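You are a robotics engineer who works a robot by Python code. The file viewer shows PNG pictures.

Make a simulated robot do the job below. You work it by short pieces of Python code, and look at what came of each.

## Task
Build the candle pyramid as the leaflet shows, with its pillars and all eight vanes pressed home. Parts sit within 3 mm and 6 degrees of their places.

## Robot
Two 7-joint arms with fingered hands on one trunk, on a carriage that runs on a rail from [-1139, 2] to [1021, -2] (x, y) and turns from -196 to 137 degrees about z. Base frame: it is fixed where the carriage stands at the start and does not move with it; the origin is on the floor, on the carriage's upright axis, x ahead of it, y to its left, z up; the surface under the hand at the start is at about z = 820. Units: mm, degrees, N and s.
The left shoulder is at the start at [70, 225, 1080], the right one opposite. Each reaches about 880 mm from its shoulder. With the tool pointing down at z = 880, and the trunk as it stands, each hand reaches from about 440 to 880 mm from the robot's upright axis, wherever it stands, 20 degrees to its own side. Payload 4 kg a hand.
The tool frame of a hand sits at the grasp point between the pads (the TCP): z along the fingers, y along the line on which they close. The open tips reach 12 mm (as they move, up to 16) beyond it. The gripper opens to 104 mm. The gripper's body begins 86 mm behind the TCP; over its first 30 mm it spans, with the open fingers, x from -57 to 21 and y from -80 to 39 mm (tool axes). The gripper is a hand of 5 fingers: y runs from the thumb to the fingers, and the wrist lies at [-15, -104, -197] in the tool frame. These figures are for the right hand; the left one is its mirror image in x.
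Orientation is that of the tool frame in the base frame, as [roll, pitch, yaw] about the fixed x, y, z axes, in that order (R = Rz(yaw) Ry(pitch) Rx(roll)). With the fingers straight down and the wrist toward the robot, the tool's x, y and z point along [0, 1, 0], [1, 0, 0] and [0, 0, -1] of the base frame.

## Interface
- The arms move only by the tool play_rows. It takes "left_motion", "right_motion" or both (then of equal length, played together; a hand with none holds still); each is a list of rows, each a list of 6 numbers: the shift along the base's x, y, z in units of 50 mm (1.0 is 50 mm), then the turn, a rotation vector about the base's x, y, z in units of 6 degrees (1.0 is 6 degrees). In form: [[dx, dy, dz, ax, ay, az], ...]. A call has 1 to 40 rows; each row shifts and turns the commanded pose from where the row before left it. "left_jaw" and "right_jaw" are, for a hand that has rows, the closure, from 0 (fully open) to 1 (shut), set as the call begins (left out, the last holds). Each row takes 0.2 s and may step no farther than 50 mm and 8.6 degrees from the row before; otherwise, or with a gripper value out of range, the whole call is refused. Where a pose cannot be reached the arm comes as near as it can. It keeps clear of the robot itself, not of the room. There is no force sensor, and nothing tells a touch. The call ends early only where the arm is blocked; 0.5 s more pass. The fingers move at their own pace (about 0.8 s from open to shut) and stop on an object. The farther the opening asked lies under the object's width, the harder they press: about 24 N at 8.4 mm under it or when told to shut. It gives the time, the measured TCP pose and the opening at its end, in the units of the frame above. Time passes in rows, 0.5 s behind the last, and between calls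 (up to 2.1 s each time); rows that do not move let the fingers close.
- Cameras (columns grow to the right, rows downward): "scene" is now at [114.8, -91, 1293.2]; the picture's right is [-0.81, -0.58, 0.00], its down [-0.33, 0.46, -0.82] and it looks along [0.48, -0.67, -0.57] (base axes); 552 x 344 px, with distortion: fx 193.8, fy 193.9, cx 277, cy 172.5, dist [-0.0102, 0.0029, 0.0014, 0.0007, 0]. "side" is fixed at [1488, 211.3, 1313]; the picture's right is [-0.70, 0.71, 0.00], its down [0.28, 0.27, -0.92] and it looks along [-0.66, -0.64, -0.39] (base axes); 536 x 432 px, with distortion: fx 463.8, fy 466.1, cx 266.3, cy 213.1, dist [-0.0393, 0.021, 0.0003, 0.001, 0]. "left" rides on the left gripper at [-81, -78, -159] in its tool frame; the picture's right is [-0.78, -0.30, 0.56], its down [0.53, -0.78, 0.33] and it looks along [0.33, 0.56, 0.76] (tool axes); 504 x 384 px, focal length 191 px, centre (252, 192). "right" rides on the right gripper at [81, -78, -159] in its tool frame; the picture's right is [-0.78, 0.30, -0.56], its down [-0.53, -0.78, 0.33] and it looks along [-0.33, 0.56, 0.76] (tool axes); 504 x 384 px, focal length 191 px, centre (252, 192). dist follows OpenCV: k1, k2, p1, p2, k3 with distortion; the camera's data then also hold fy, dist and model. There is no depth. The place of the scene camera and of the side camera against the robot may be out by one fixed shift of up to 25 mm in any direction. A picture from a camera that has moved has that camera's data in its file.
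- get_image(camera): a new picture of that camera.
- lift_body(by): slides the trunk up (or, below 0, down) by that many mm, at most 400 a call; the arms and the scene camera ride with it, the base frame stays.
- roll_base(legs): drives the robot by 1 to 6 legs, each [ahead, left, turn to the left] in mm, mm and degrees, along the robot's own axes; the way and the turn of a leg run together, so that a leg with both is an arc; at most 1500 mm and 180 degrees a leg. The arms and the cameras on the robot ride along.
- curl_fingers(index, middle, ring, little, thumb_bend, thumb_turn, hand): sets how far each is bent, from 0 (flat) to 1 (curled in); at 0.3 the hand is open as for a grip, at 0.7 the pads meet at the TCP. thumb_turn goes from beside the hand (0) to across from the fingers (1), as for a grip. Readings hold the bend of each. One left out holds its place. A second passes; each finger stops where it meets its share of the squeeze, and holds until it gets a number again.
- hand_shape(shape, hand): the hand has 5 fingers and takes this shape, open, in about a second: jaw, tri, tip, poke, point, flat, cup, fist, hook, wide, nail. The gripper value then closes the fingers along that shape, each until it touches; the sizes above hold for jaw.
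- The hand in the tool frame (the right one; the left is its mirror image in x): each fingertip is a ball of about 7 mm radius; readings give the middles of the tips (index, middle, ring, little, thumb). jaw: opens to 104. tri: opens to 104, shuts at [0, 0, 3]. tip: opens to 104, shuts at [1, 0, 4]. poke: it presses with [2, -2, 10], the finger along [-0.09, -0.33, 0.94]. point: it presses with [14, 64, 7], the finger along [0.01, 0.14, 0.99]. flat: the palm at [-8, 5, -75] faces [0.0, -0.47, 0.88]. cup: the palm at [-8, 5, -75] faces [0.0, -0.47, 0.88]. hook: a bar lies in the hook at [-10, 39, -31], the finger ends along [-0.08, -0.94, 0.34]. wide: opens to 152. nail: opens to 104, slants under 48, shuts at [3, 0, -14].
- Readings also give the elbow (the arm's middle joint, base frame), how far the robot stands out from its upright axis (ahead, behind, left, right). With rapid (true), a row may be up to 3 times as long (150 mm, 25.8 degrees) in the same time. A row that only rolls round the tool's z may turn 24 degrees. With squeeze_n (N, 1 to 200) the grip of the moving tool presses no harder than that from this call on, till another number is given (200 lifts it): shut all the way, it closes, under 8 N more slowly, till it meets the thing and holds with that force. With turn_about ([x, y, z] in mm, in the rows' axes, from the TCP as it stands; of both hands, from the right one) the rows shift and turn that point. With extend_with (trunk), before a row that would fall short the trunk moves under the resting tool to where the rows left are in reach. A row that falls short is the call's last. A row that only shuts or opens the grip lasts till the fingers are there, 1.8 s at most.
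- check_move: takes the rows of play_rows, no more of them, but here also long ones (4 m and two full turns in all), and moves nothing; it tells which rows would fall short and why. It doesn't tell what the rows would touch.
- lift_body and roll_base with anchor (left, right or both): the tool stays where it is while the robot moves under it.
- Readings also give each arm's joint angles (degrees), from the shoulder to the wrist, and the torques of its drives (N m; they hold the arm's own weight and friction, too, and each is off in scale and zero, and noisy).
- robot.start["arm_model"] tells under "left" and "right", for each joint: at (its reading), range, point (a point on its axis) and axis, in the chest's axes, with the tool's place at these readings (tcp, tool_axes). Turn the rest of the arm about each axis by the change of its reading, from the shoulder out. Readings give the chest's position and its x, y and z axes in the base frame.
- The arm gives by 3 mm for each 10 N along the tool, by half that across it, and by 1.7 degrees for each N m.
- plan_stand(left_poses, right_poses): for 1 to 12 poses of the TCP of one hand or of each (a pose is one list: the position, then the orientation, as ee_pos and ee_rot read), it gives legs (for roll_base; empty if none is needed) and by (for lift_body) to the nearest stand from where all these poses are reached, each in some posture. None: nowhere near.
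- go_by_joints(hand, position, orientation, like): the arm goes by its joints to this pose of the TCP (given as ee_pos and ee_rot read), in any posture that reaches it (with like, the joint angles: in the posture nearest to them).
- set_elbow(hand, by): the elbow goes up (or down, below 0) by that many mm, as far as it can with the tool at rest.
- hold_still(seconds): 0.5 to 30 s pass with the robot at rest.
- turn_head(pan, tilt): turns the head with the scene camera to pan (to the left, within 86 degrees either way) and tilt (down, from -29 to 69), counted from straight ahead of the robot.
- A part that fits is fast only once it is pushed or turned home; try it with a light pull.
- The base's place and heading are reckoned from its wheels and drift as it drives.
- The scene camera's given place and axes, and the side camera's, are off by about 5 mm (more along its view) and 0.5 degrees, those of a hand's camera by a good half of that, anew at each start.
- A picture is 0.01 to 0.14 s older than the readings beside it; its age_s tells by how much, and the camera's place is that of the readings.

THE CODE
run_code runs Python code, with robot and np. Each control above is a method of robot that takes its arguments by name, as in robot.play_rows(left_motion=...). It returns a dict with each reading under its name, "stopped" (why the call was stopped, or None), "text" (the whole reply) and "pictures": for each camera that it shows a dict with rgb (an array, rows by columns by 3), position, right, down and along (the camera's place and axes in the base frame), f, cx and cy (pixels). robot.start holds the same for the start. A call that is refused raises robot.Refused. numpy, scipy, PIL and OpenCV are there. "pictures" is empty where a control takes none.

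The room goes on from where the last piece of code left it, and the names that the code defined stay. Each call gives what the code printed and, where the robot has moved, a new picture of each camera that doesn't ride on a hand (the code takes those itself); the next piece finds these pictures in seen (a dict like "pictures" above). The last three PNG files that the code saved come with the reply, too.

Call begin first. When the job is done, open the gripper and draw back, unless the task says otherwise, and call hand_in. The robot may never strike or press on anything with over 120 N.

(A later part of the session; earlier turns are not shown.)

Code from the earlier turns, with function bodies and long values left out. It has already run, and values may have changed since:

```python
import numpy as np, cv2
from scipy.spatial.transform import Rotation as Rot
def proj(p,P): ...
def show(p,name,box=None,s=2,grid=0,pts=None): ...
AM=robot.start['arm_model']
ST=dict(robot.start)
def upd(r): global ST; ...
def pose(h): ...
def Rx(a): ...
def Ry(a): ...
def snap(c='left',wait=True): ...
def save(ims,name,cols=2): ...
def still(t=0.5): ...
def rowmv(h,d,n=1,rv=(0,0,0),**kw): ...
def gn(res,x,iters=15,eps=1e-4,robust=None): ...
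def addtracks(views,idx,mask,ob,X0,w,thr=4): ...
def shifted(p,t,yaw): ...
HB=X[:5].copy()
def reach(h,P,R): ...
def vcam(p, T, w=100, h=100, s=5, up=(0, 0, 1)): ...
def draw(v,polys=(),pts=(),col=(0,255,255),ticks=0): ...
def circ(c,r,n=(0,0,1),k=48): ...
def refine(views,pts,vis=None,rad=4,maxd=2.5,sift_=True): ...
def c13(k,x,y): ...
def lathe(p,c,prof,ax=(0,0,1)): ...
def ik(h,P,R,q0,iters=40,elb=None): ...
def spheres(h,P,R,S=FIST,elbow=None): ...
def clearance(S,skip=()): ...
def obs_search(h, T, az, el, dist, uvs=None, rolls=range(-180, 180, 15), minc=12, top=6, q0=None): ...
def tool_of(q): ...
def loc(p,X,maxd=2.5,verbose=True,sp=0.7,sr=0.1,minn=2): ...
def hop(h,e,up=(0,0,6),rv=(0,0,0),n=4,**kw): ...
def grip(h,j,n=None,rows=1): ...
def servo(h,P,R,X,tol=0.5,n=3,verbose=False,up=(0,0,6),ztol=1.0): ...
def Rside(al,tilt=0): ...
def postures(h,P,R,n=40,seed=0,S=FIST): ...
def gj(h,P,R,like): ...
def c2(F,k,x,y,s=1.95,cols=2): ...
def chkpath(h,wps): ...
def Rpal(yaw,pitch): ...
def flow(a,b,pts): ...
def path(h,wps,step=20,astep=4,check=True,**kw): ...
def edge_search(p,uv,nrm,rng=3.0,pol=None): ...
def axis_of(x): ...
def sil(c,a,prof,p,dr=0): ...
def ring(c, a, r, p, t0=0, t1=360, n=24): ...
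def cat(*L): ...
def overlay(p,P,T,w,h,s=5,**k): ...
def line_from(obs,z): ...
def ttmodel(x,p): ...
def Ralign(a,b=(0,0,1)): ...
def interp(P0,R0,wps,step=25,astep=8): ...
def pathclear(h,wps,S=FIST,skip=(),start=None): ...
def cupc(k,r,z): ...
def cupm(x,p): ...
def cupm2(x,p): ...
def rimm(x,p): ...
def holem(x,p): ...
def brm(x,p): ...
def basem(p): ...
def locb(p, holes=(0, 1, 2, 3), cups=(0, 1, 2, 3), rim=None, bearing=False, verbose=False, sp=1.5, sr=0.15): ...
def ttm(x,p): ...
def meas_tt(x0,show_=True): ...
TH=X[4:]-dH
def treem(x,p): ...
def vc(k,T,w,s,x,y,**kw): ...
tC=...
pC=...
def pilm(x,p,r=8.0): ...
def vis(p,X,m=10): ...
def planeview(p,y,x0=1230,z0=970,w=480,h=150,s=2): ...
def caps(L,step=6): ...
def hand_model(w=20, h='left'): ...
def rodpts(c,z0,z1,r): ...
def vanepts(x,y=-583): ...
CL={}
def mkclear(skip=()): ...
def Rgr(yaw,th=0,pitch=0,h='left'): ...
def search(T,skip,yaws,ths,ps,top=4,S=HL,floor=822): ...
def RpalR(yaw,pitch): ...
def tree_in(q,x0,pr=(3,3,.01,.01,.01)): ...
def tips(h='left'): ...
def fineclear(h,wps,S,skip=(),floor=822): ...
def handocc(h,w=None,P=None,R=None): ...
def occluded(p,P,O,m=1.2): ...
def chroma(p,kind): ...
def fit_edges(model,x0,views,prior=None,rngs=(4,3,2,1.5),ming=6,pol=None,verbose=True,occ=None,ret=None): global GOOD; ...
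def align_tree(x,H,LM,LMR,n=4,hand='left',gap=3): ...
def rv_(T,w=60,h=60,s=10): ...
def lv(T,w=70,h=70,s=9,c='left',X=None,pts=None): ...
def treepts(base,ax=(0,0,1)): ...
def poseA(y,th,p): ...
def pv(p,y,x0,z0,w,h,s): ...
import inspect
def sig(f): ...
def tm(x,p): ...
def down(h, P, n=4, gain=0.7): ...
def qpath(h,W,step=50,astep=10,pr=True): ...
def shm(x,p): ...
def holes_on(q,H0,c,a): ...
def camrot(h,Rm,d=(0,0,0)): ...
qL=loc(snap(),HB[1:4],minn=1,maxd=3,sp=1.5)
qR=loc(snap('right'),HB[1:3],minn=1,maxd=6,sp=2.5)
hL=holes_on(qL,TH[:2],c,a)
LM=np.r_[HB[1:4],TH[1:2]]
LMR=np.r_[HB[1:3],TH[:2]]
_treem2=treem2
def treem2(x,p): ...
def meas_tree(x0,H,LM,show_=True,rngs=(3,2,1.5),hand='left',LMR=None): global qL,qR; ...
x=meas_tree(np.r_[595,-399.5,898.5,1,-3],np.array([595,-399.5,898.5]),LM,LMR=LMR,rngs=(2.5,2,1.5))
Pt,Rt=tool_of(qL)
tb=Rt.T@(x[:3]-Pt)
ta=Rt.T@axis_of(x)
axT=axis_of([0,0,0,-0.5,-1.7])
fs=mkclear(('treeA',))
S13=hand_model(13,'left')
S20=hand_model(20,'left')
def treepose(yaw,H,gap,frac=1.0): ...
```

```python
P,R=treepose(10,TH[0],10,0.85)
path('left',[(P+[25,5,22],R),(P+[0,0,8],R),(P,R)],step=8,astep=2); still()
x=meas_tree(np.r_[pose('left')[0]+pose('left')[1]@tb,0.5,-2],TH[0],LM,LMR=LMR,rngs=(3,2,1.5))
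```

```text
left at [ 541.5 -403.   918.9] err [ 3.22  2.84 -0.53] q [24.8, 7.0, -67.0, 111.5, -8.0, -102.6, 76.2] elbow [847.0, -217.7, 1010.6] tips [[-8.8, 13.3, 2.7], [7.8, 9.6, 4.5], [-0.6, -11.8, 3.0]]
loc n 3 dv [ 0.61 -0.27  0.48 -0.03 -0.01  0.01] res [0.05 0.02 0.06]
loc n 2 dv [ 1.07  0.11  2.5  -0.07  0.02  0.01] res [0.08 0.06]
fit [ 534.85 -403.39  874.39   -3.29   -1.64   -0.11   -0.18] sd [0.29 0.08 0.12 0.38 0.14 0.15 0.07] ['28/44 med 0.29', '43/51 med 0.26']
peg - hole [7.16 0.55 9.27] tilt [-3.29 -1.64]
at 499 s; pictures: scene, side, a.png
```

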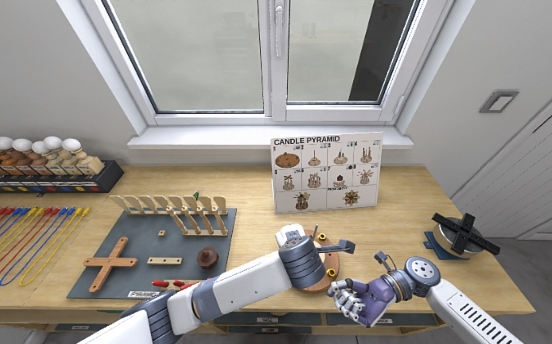

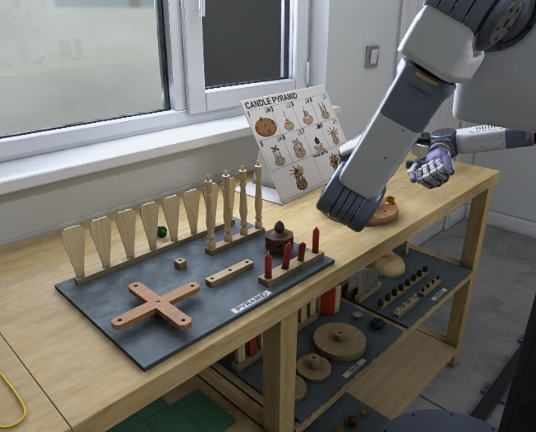

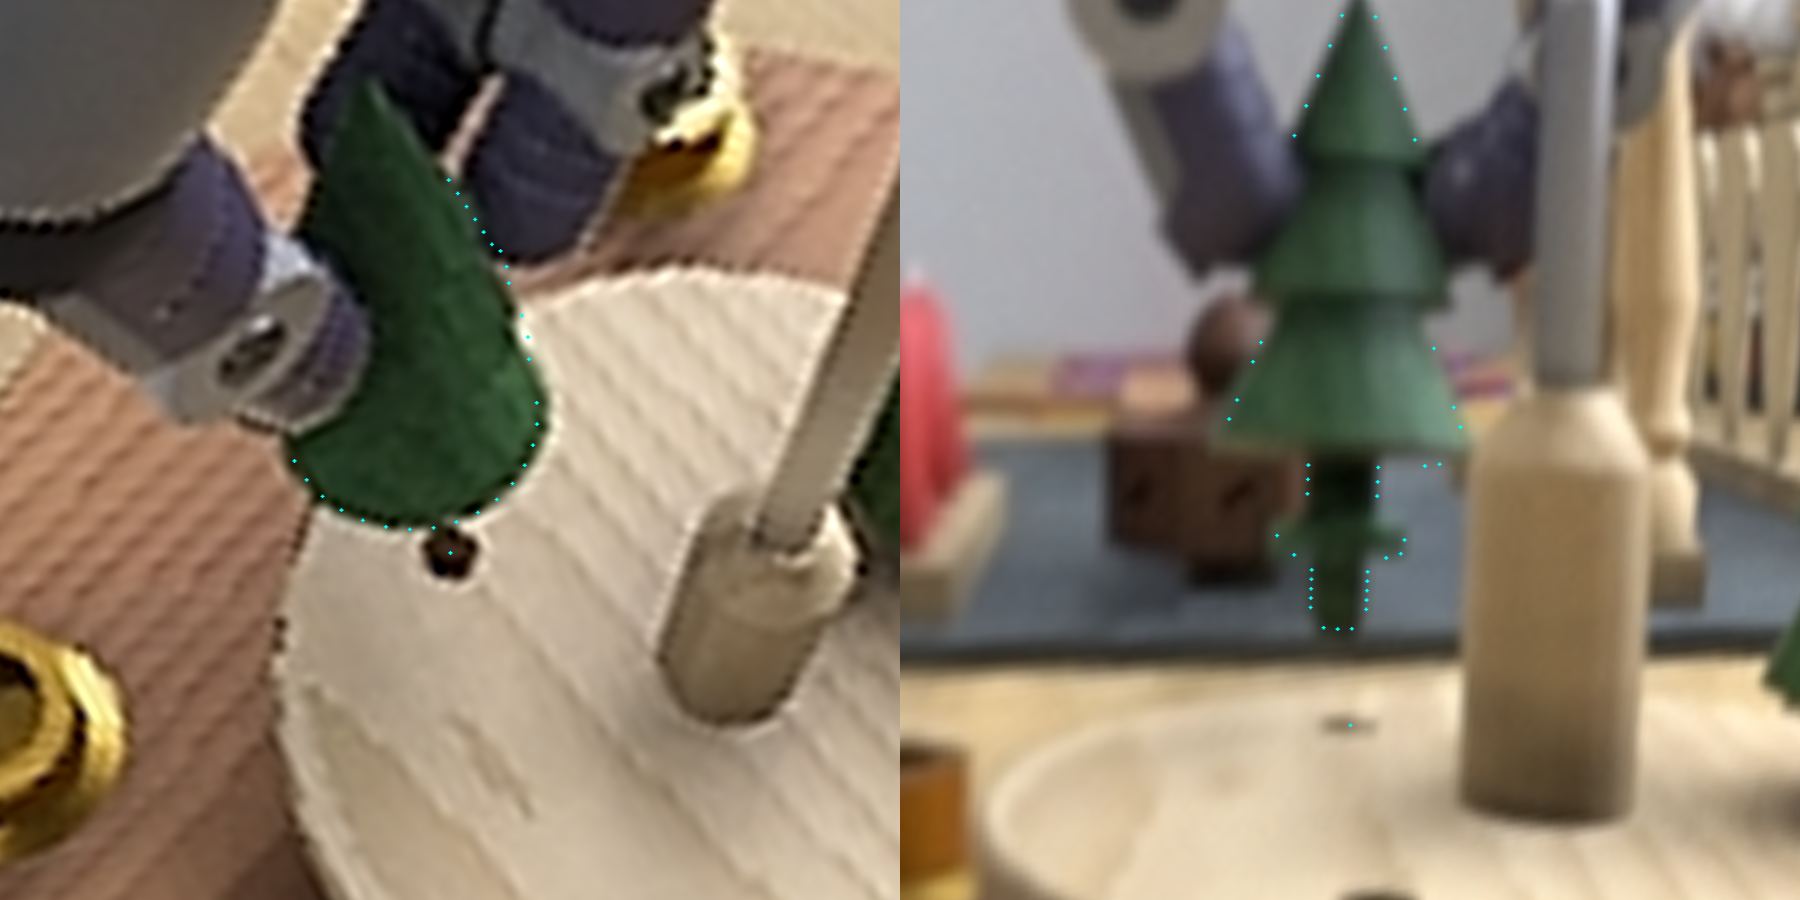

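```python
def fit_tree(x0,H,hand='left',tilts=(-6,0,6,12),show_=True,dirn=0):
    O=handocc(hand,None,*tool_of(qL if hand=='left' else qR))
    vs=[qL,qR]; k=0 if hand=='left' else 1; vs[k]=chroma(vs[k],'green'); vs[k]['pol']=(-1,0,0); res=[]
    for t in tilts:
        y=np.r_[x0[:5],0,0]; d=t-y[3+dirn]; y[3+dirn]=t; y[dirn]-=np.radians(d)*20
        y=fit_edges(treem2,y,vs,prior=[3,3,3,8,8,.5,.5],rngs=(3,2,1.5),pol=(1,.6,1),occ=O,verbose=False)
        sc=0
        for p in vs:
            P,Po,Pt=treem2(y,p); uv=proj(p,P); tn=proj(p,Pt)-uv; n=np.c_[-tn[:,1],tn[:,0]]; n/=np.linalg.norm(n,axis=1)[:,None]+1e-12; n*=np.sign(((proj(p,Po)-uv)*n).sum(1))[:,None]
            off,g=edge_search(p,uv,n,1.5,p.get('pol',(1,.6,1))); sc+=((g>6)*np.exp(-np.nan_to_num(off,nan=9)**2/.5)).sum()
        res.append((sc,y,[g.copy() for g in GOOD]))
    res.sort(key=lambda r:-r[0]); print([(round(r[0],1),r[1][3:5].round(1)) for r in res]); y=res[0][1]; print('peg - hole',y[:3]-H,'tilt',y[3:5])
    if show_: save([overlay(p,np.r_[treem2(y,p)[0][g],[H]],H+[0,0,33],100,100,9) for p,g in zip((qL,qR),res[0][2])],'a')
    return y
x=fit_tree(x,TH[0])
```

```text
[(np.float64(58.1), array([10.2, -3. ])), (np.float64(54.1), array([11.9, -3.3])), (np.float64(51.4), array([ 1.6, -2.2])), (np.float64(50.7), array([-4.7, -1.5]))]
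peg - hole [1.81 1.09 9.67] tilt [10.24 -3.03]
at 499 s; pictures: a.png
```

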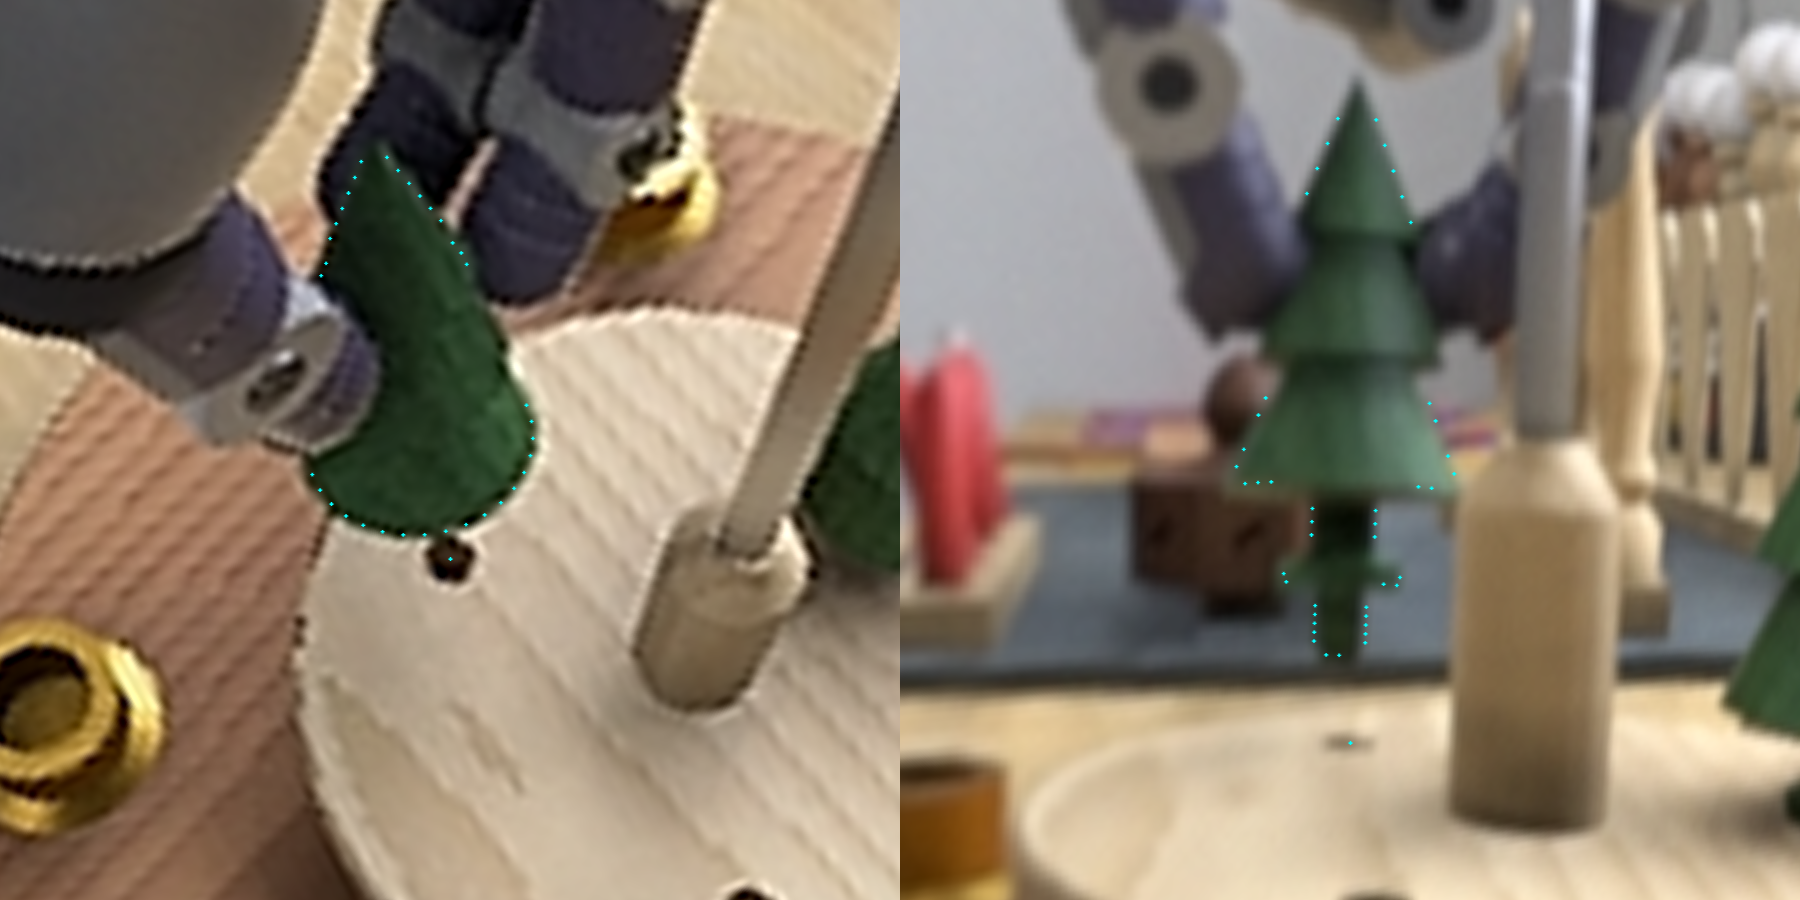

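```python
R0_=Rgr(10,0,0); a=R0_@ta; print(a, Ralign(a,axT)@a, R@ta, pose('left')[1]@ta)
Pt,Rt=tool_of(qL); print(Rt.T@(x[:3]-Pt), Rt.T@axis_of(x), tb, ta)
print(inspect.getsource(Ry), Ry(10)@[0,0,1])
print(Rt, R)
```

```text
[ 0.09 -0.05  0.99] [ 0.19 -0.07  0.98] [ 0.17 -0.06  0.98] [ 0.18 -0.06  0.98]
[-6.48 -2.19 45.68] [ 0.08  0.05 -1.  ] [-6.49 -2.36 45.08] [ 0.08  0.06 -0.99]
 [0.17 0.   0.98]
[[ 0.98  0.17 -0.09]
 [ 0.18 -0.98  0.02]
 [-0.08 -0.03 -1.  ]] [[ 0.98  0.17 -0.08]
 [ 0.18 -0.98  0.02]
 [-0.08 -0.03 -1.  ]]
at 499 s; pictures: none, as the robot has not moved
```

```python
def Rab(a,b): return Ralign(np.array(b)/np.linalg.norm(b),np.array(a)/np.linalg.norm(a))
tb=Rt.T@(x[:3]-Pt); ta=Rt.T@axis_of(x)
def treepose(yaw,H,gap,frac=1.0):
    R=Rgr(yaw,0,0); a=R@ta; rv=Rot.from_matrix(Rab(a,axT)).as_rotvec()*frac; R=Rot.from_rotvec(rv).as_matrix()@R
    return H+[0,0,gap]-R@tb,R
for yaw in (5,10,15,20):
  for fr in (1,.6):
    P,R=treepose(yaw,TH[0],-8,fr); print(yaw,fr,P,fs(S13,P,R),fs(S20,P,R),ik('left',P,R,np.array(ST['left_joint angles']))[0])
P,R=treepose(10,TH[0],10,0.8); print(R@ta, chkpath('left',[(P,R)])[:60])
```

```text
5 1 [ 529.84 -404.9   903.25] (2.6, 'shaft', [-5.0, 16.0, -92.0]) (2.6, 'shaft', [-5.0, 16.0, -92.0]) [  28.29    3.17  -73.19  104.4   -10.86 -105.23   71.5 ]
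5 0.6 [ 531.64 -405.17  903.12] (7.9, 'shaft', [-5.0, 16.0, -92.0]) (7.9, 'shaft', [-5.0, 16.0, -92.0]) [  27.58    4.43  -72.15  105.8   -10.08 -103.56   72.09]
10 1 [ 529.79 -404.68  903.26] (3.6, 'shaft', [-5.0, 16.0, -92.0]) (3.6, 'shaft', [-5.0, 16.0, -92.0]) [  27.67    1.28  -72.54  102.63  -12.63 -108.09   74.3 ]
10 0.6 [ 531.66 -404.8   903.13] (9.1, 'shaft', [-5.0, 16.0, -92.0]) (9.1, 'shaft', [-5.0, 16.0, -92.0]) [  26.91    2.58  -71.57  104.22  -11.99 -106.44   74.97]
15 1 [ 529.73 -404.46  903.26] (4.2, 'shaft', [-5.0, 10.0, -94.0]) (4.2, 'shaft', [-5.0, 10.0, -94.0]) [  27.07   -0.6   -71.77  100.74  -14.31 -110.79   77.06]
15 0.6 [ 531.65 -404.43  903.14] (9.8, 'shaft', [-5.0, 10.0, -94.0]) (9.8, 'shaft', [-5.0, 10.0, -94.0]) [  26.28    0.73  -70.88  102.52  -13.79 -109.18   77.81]
20 1 [ 529.65 -404.25  903.27] (4.6, 'shaft', [-5.0, 10.0, -94.0]) (4.6, 'shaft', [-5.0, 10.0, -94.0]) [   7.14  -12.82  -53.18   98.71  -41.33 -102.16   58.52]
20 0.6 [ 531.6  -404.07  903.14] (10.5, 'shaft', [-5.0, 10.0, -94.0]) (10.5, 'shaft', [-5.0, 10.0, -94.0]) [  25.67   -1.12  -70.08  100.7   -15.49 -111.77   80.61]
[ 0.01 -0.03  1.  ] every row is in reach
left fingertips at the last pose, as n
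at 499 s; pictures: scene, side
```

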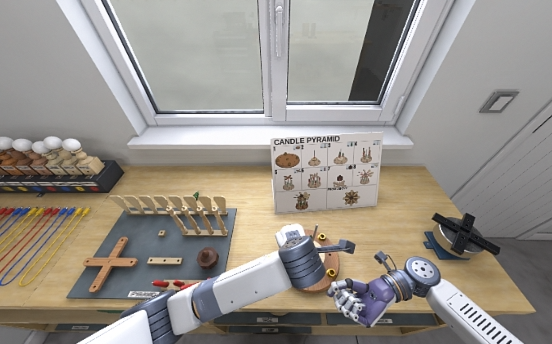

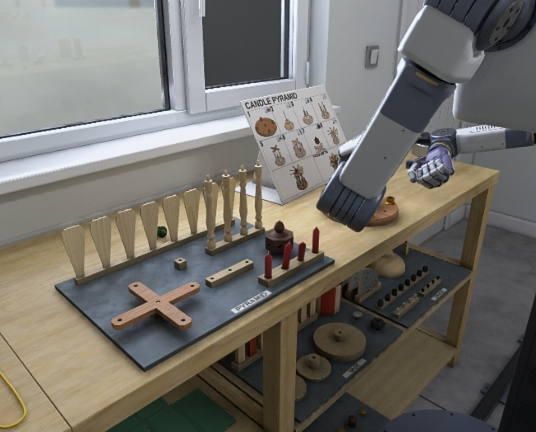

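```python
P,R=treepose(10,TH[0],9,0.68)
path('left',[(P+[3,0,3],R)],step=4,astep=1.2); still()
def peg_now(h='left'):
    P,R=pose(h); a=R@ta; return np.r_[P+R@tb,np.degrees(np.arctan(a[:2]/a[2]))]
x=meas_tree(peg_now(),TH[0],LM,LMR=LMR,show_=False)
x=align_tree(x,TH[0],LM,LMR,gap=3)
print(tips(),ST['left_joint angles'])
```

```text
left at [ 532.  -405.8  925. ] err [-2.29 -1.02  1.84] q [28.0, 1.7, -70.6, 106.2, -11.3, -109.9, 73.3] elbow [810.7, -232.7, 1018.1] tips [[-9.6, 13.0, 3.7], [7.8, 9.6, 4.5], [-0.6, -11.8, 3.0]]
fit [ 529.2  -402.54  878.18    0.17   -4.8    -0.17   -0.05] sd [0.27 0.08 0.09 0.39 0.16 0.07 0.08] ['34/44 med 0.15', '48/51 med 0.42']
peg - hole [ 1.51  1.4  13.06] tilt [ 0.17 -4.8 ]
fit [ 528.92 -403.52  870.85   -1.23   -4.59    0.17    0.04] sd [0.31 0.09 0.1  0.45 0.18 0.08 0.08] ['34/44 med 0.30', '44/51 med 0.45']
peg - hole [1.24 0.42 5.73] tilt [-1.23 -4.59]
fit [ 527.63 -403.77  870.05   -1.25   -4.34    0.26   -0.04] sd [0.33 0.09 0.1  0.48 0.17 0.09 0.07] ['35/44 med 0.40', '43/51 med 0.34']
peg - hole [-0.05  0.17  4.93] tilt [-1.25 -4.34]
loc n 3 dv [ 0.57 -0.08  1.38 -0.02  0.02  0.05] res [0.03 0.06 0.1 ]
loc n 2 dv [ 1.26  0.03  2.46 -0.06  0.01  0.01] res [0.06 0.05]
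fit [ 526.81 -403.75  869.96    0.12   -4.25   -0.     -0.13] sd [0.33 0.1  0.1  0.49 0.19 0.08 0.08] ['35/44 med 0.25', '43/51 med 0.46']
peg - hole [-0.87  0.19  4.84] tilt [ 0.12 -4.25]
[[-9.6, 13.0, 3.7], [8.2, 8.7, 3.6], [-1.7, -12.2, 2.5]] [27.5, 1.7, -70.8, 105.0, -11.7, -108.5, 73.7]
at 505 s; pictures: scene, side, a.png
```

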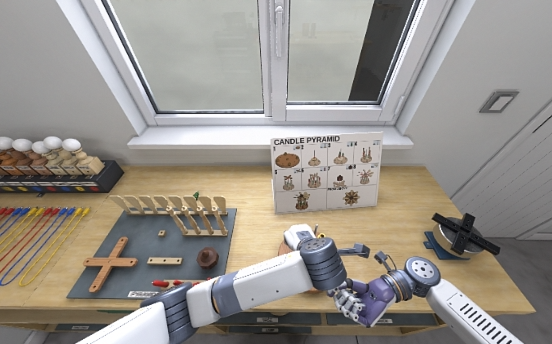

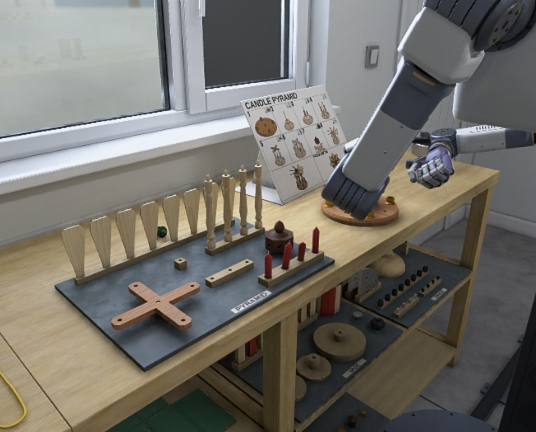

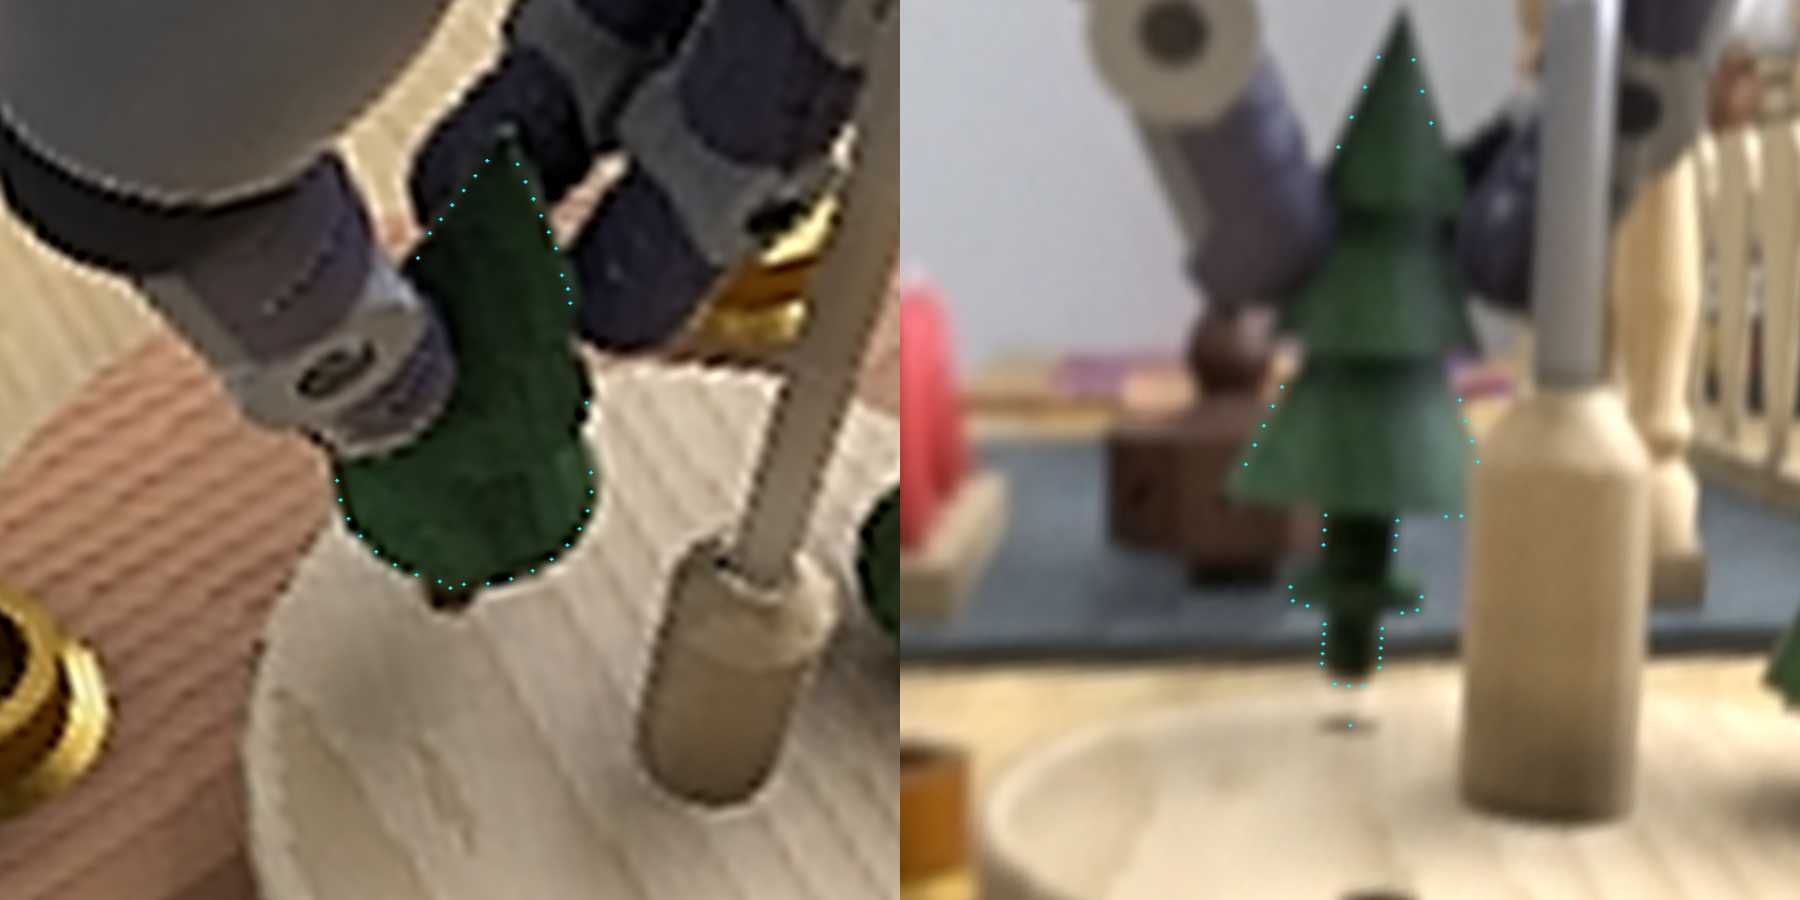

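```python
Pb=pose('left')[0]
rowmv('left',[0.3,0,-7],n=6); still(); print(pose('left')[0]-Pb,tips())
x=meas_tree(np.r_[x[:3]+pose('left')[0]-Pb,x[3:5]],TH[0],LM,LMR=LMR)
```

```text
[ 1.8 -1.4 -7. ] [[-9.6, 13.0, 3.7], [8.2, 8.7, 3.6], [0.1, -12.5, 3.3]]
loc n 3 dv [-0.66  0.05 -0.46  0.   -0.01  0.04] res [0.09 0.05 0.12]
loc n 3 dv [ 1.07  0.14  2.46 -0.02  0.01 -0.06] res [0.02 6.53 0.05]
fit [ 527.78 -403.14  861.48    0.8    -4.69   -0.13   -0.  ] sd [0.31 0.09 0.11 0.46 0.18 0.08 0.09] ['36/44 med 0.18', '43/51 med 0.29']
peg - hole [ 0.1   0.8  -3.64] tilt [ 0.8  -4.69]
at 507 s; pictures: scene, side, a.png
```

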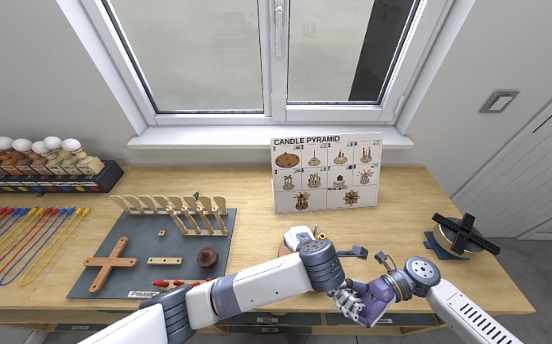

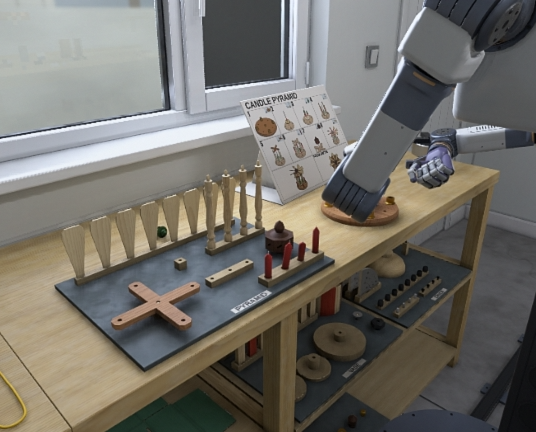

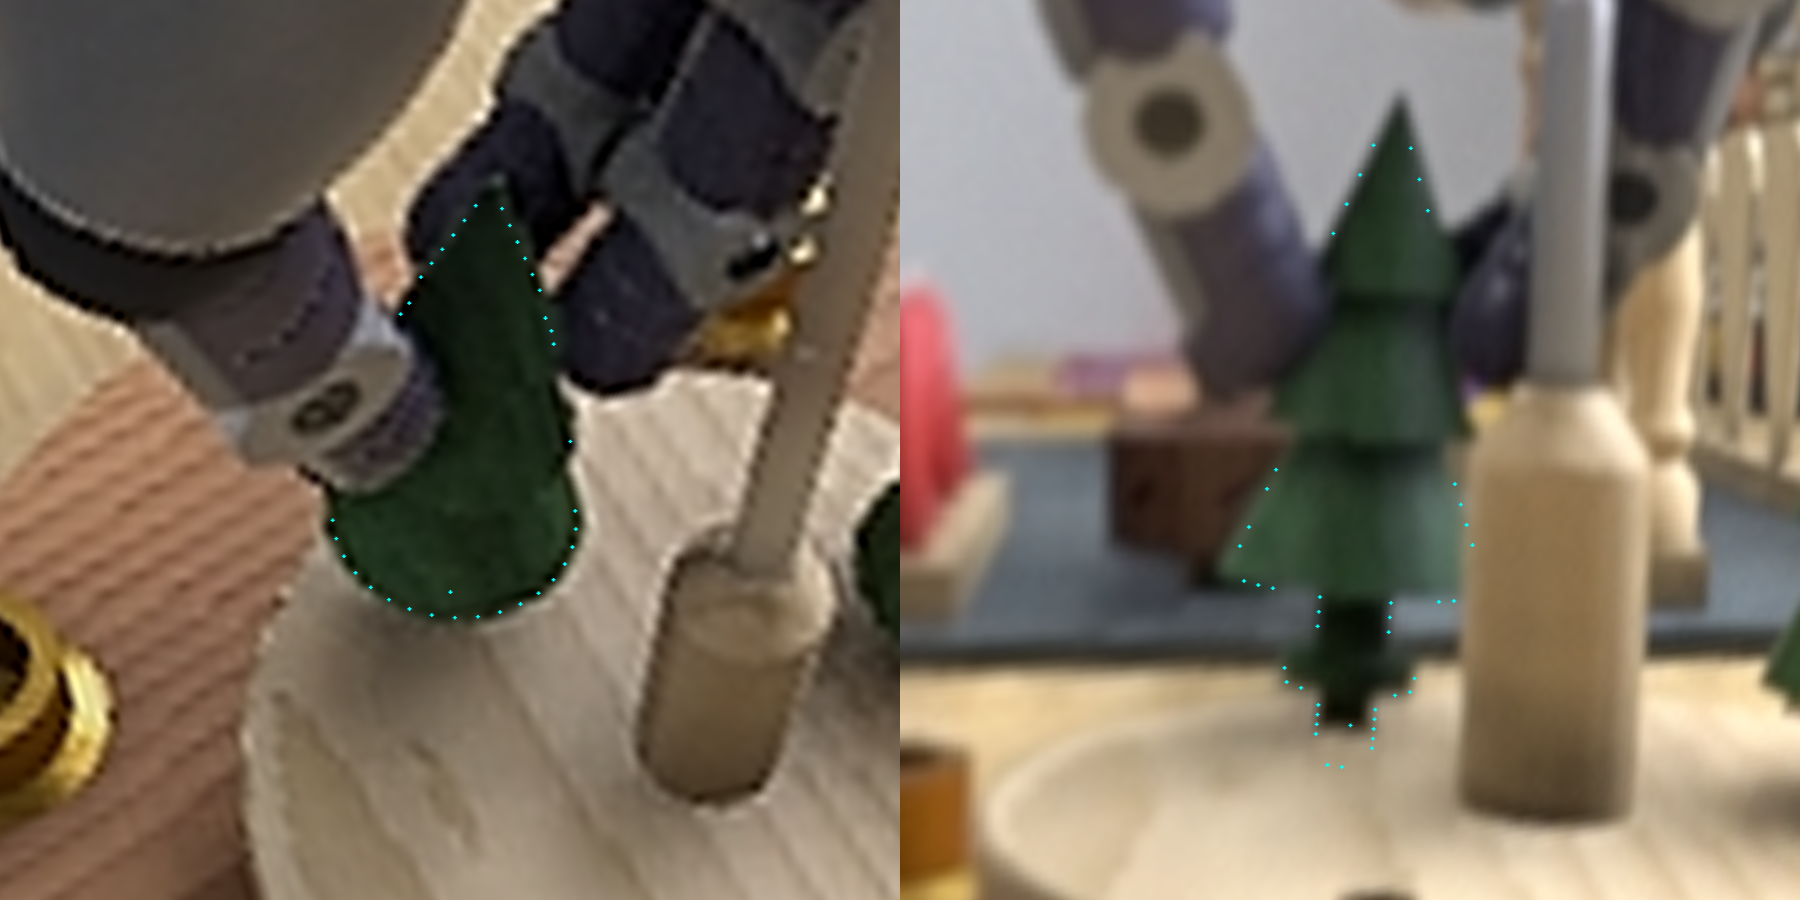

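```python
Pb=pose('left')[0]
rowmv('left',[-0.3,1.5,-4],n=5); still(); print(pose('left')[0]-Pb,tips())
LMR=np.r_[HB[1:3],TH[1:2]]
x=meas_tree(np.r_[x[:3]+[0,0,-4],x[3],-3],TH[0],LM,LMR=LMR)
```

```text
[-2.1  3.3 -3.6] [[-9.6, 13.0, 3.7], [8.1, 9.2, 4.4], [0.1, -12.5, 3.3]]
loc n 3 dv [ 0.2   0.52 -0.73 -0.    0.03  0.01] res [0.06 0.08 1.15]
loc n 2 dv [ 3.47  0.83  1.84 -0.36  0.04  0.02] res [0.17 0.1 ]
fit [ 527.51 -401.51  859.41   -1.5    -4.04    0.06   -0.43] sd [0.31 0.1  0.12 0.45 0.17 0.08 0.07] ['36/44 med 0.31', '41/51 med 0.63']
peg - hole [-0.17  2.43 -5.71] tilt [-1.5  -4.04]
at 509 s; pictures: scene, side, a.png
```

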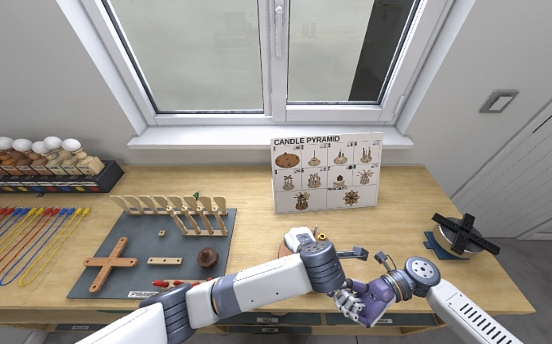

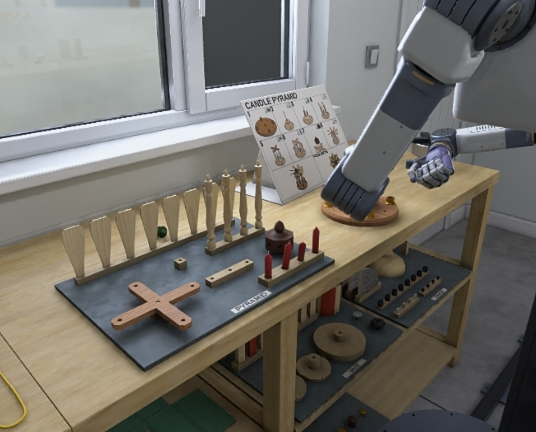

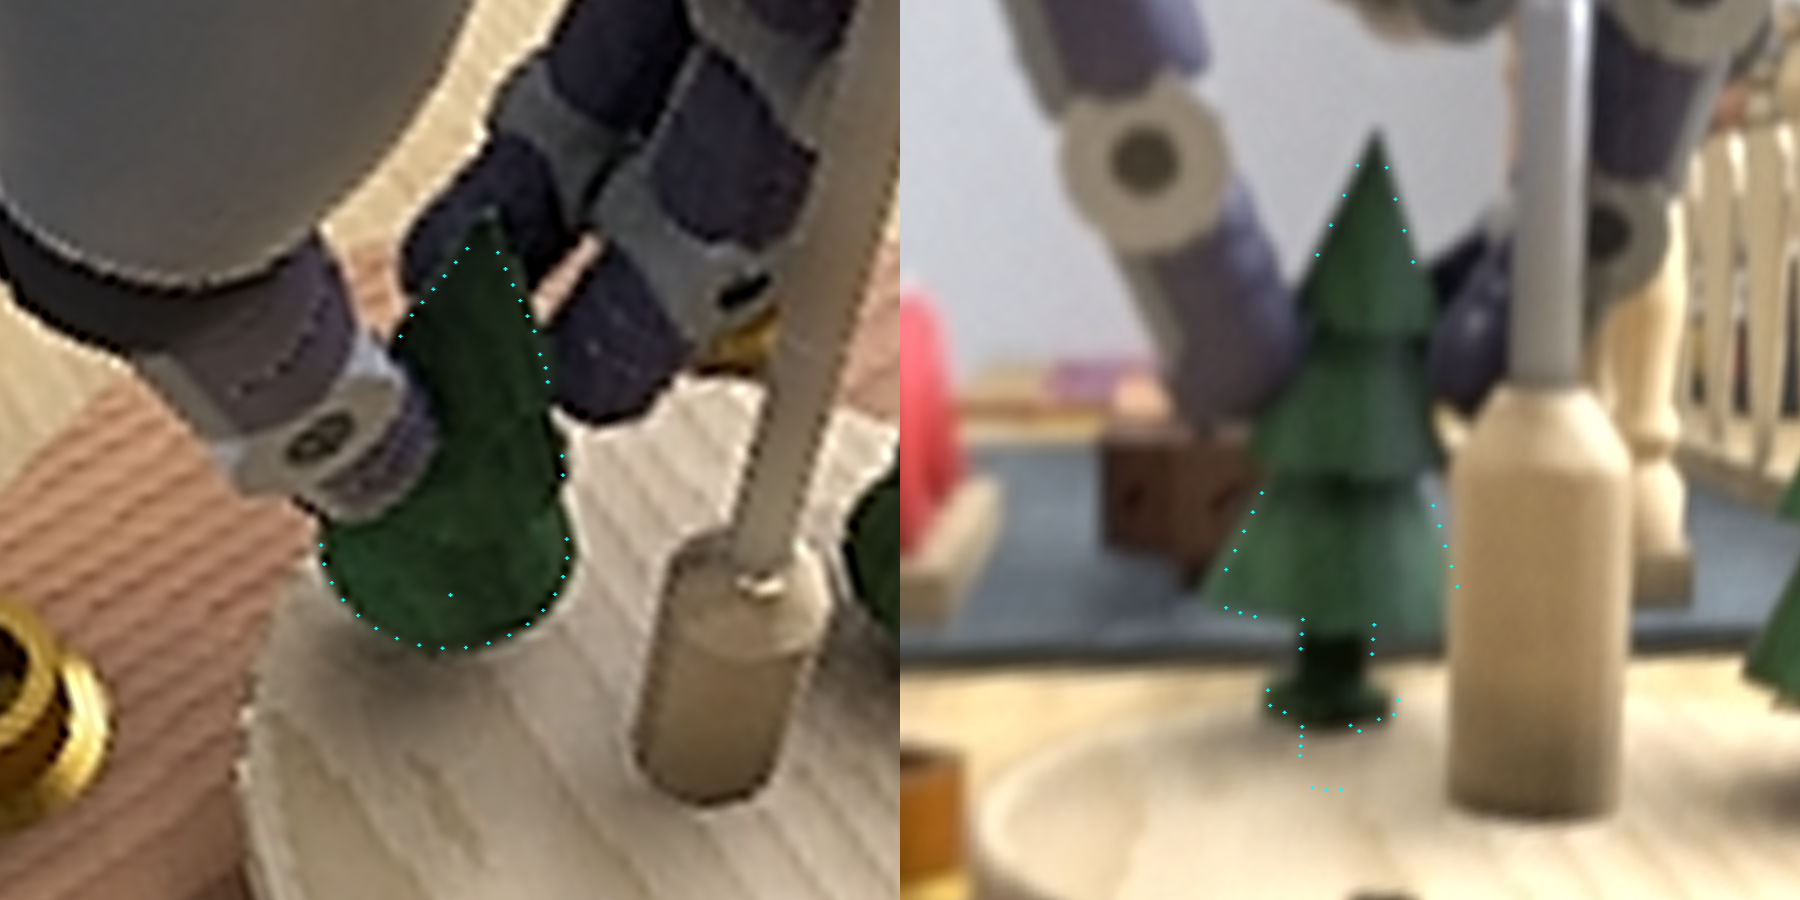

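```python
rowmv('left',[0,0,-1],n=2)
grip('left',0.80); grip('left',0.70)
P,R=pose('left')
path('left',[(P+[1,0,12],R),(P+[4,1,32],Ry(2)@R),(P+[30,10,60],Rgr(5,3,0))],step=6,astep=2); still()
qL=loc(snap(),HB[1:4],minn=1,maxd=3,sp=1.5); qR=loc(snap('right'),HB[1:3],minn=1,maxd=6,sp=2.5)
save([draw(vcam(q,[505,-415,885],130,110,7)) for q in (qL,qR)],'a')
```

```text
gap 21.0 tips [[-9.1, 17.8, 4.5], [7.5, 17.4, 4.7], [25.6, -6.9, -58.3], [36.9, -7.3, -64.2], [1.0, -18.4, 3.5]]
gap 31.7 tips [[-9.1, 21.5, 4.3], [7.9, 21.6, 4.3], [24.8, -7.3, -55.3], [35.7, -8.3, -62.5], [-0.4, -24.5, 3.9]]
left at [ 560.3 -395.   965.4] err [ 0.2 -0.3  0.7] q [27.5, 9.5, -66.9, 120.5, -6.0, -108.3, 70.9] elbow [858.5, -235.0, 1017.2] tips [[-9.1, 21.5, 4.3], [7.9, 21.6, 4.3], [-0.4, -24.5, 3.9]]
loc n 3 dv [-0.6  -0.53 -0.83 -0.01  0.02  0.06] res [0.05 0.05 0.02]
loc n 1 dv [ 0.82  0.03  2.38  0.   -0.01 -0.  ] res [0.]
at 516 s; pictures: scene, side, a.png
```

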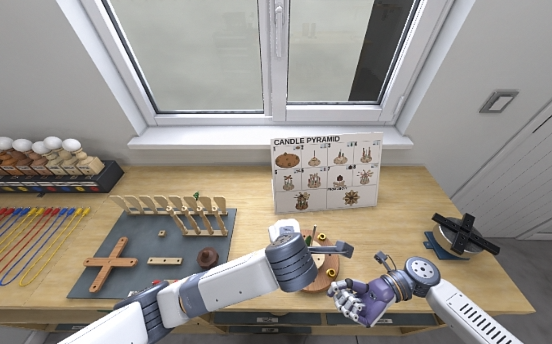

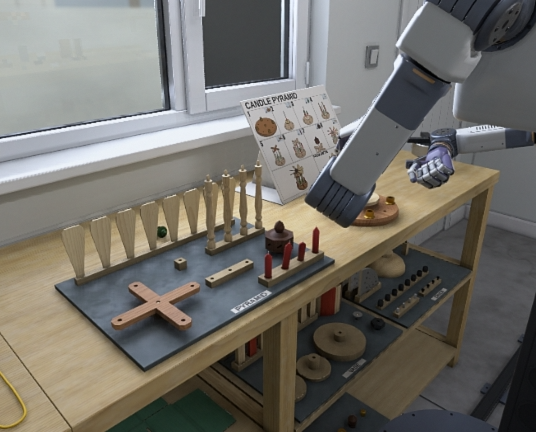

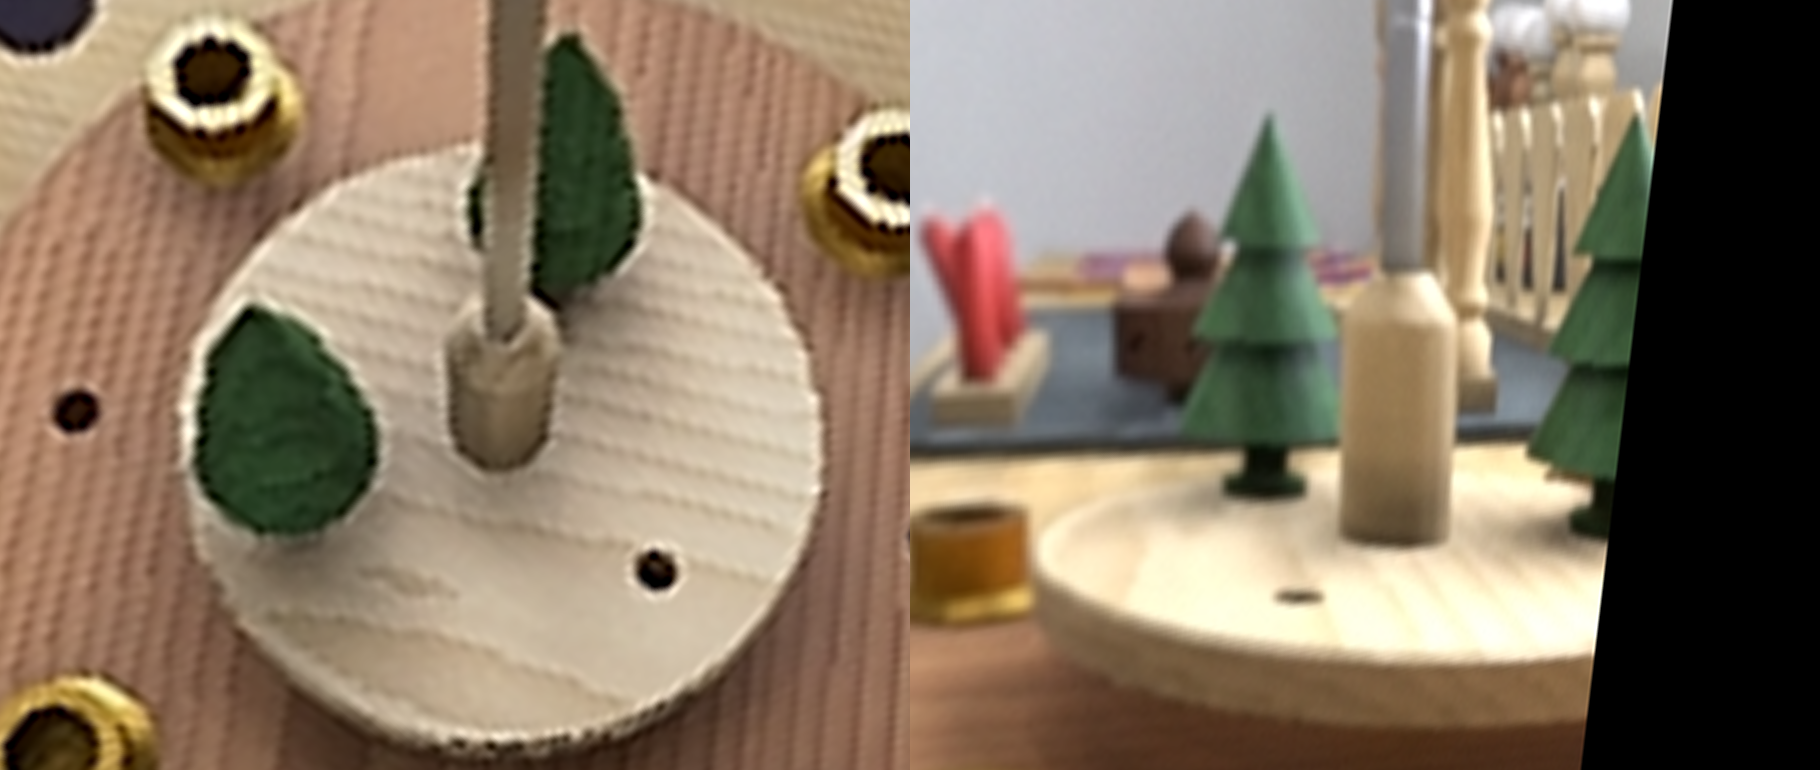

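```python
path('left',[([640,-440,1030],Rgr(-10,0,0)),([700,-490,1075],Rgr(-40,0,0))],step=25,astep=5)
r=upd(robot.hand_shape(shape='tip',hand='left')); print(r['left_fingertips'],r['left_bend'])
grip('left',0.66); print(ST['left_bend'])
aC=(tC-pC)/np.linalg.norm(tC-pC); print(pC,tC,aC)
G=pC+aC*29
for yaw in(-90,90):
  for th in (0,15,25):
    for pit in (0,-20,20):
        R=Rgr(yaw,th if yaw<0 else -th,pit); P=G-R@[0,0,3.5]
        rs=np.random.RandomState(0); rng=np.array(AM['left']['range']); best=None
        for i in range(12):
            q,pts=ik('left',P,R,rng[:,0]+(rng[:,1]-rng[:,0])*(0.15+0.7*rs.rand(7)))
            if q is not None:
                mg=np.minimum(q-rng[:,0],rng[:,1]-q).min()
                if best is None or mg>best[0]: best=(round(mg),q.round(),pts[3].round())
        print(yaw,th,pit,best)
save([show(snap(c),None,s=1.9) for c in('left','side')],'a')
```

```text
left at [ 700.9 -489.5 1073.1] err [ 0.9  0.5 -1.9] q [41.6, 36.5, -39.6, 122.1, 50.8, -85.8, 17.6] elbow [1014.6, -266.6, 1115.3] tips [[-9.1, 21.5, 4.3], [7.9, 21.6, 4.3], [-0.4, -24.5, 3.9]]
[[0.0, 57.7, 2.9], [8.7, -3.1, -43.9], [24.8, -7.3, -55.3], [35.7, -8.3, -62.5], [0.7, -58.8, 1.8]] [0.31, 0.91, 0.95, 0.96, 0.34, 0.97]
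gap 36.9 tips [[-0.7, 23.9, 3.1], [9.1, -4.0, -46.8], [24.8, -7.3, -55.3], [35.7, -8.3, -62.5], [0.3, -25.4, 1.3]]
[0.57, 0.93, 0.95, 0.96, 0.56, 1.0]
[ 953.96 -641.2   837.37] [ 951.99 -707.29  825.02] [-0.03 -0.98 -0.18]
-90 0 0 None
-90 0 -20 None
-90 0 20 None
-90 15 0 None
-90 15 -20 None
-90 15 20 None
-90 25 0 None
-90 25 -20 None
-90 25 20 None
90 0 0 (27, array([ 53.,  11., -37.,  29.,  -1., -83., 104.]), array([ 873., -349., 1126.]))
90 0 -20 None
90 0 20 (29, array([ 64.,  24., -81.,  31.,  61., -72., 103.]), array([ 940., -357., 1176.]))
90 15 0 None
90 15 -20 None
90 15 20 None
90 25 0 None
90 25 -20 None
90 25 20 None
at 522 s; pictures: scene, side, a.png
```

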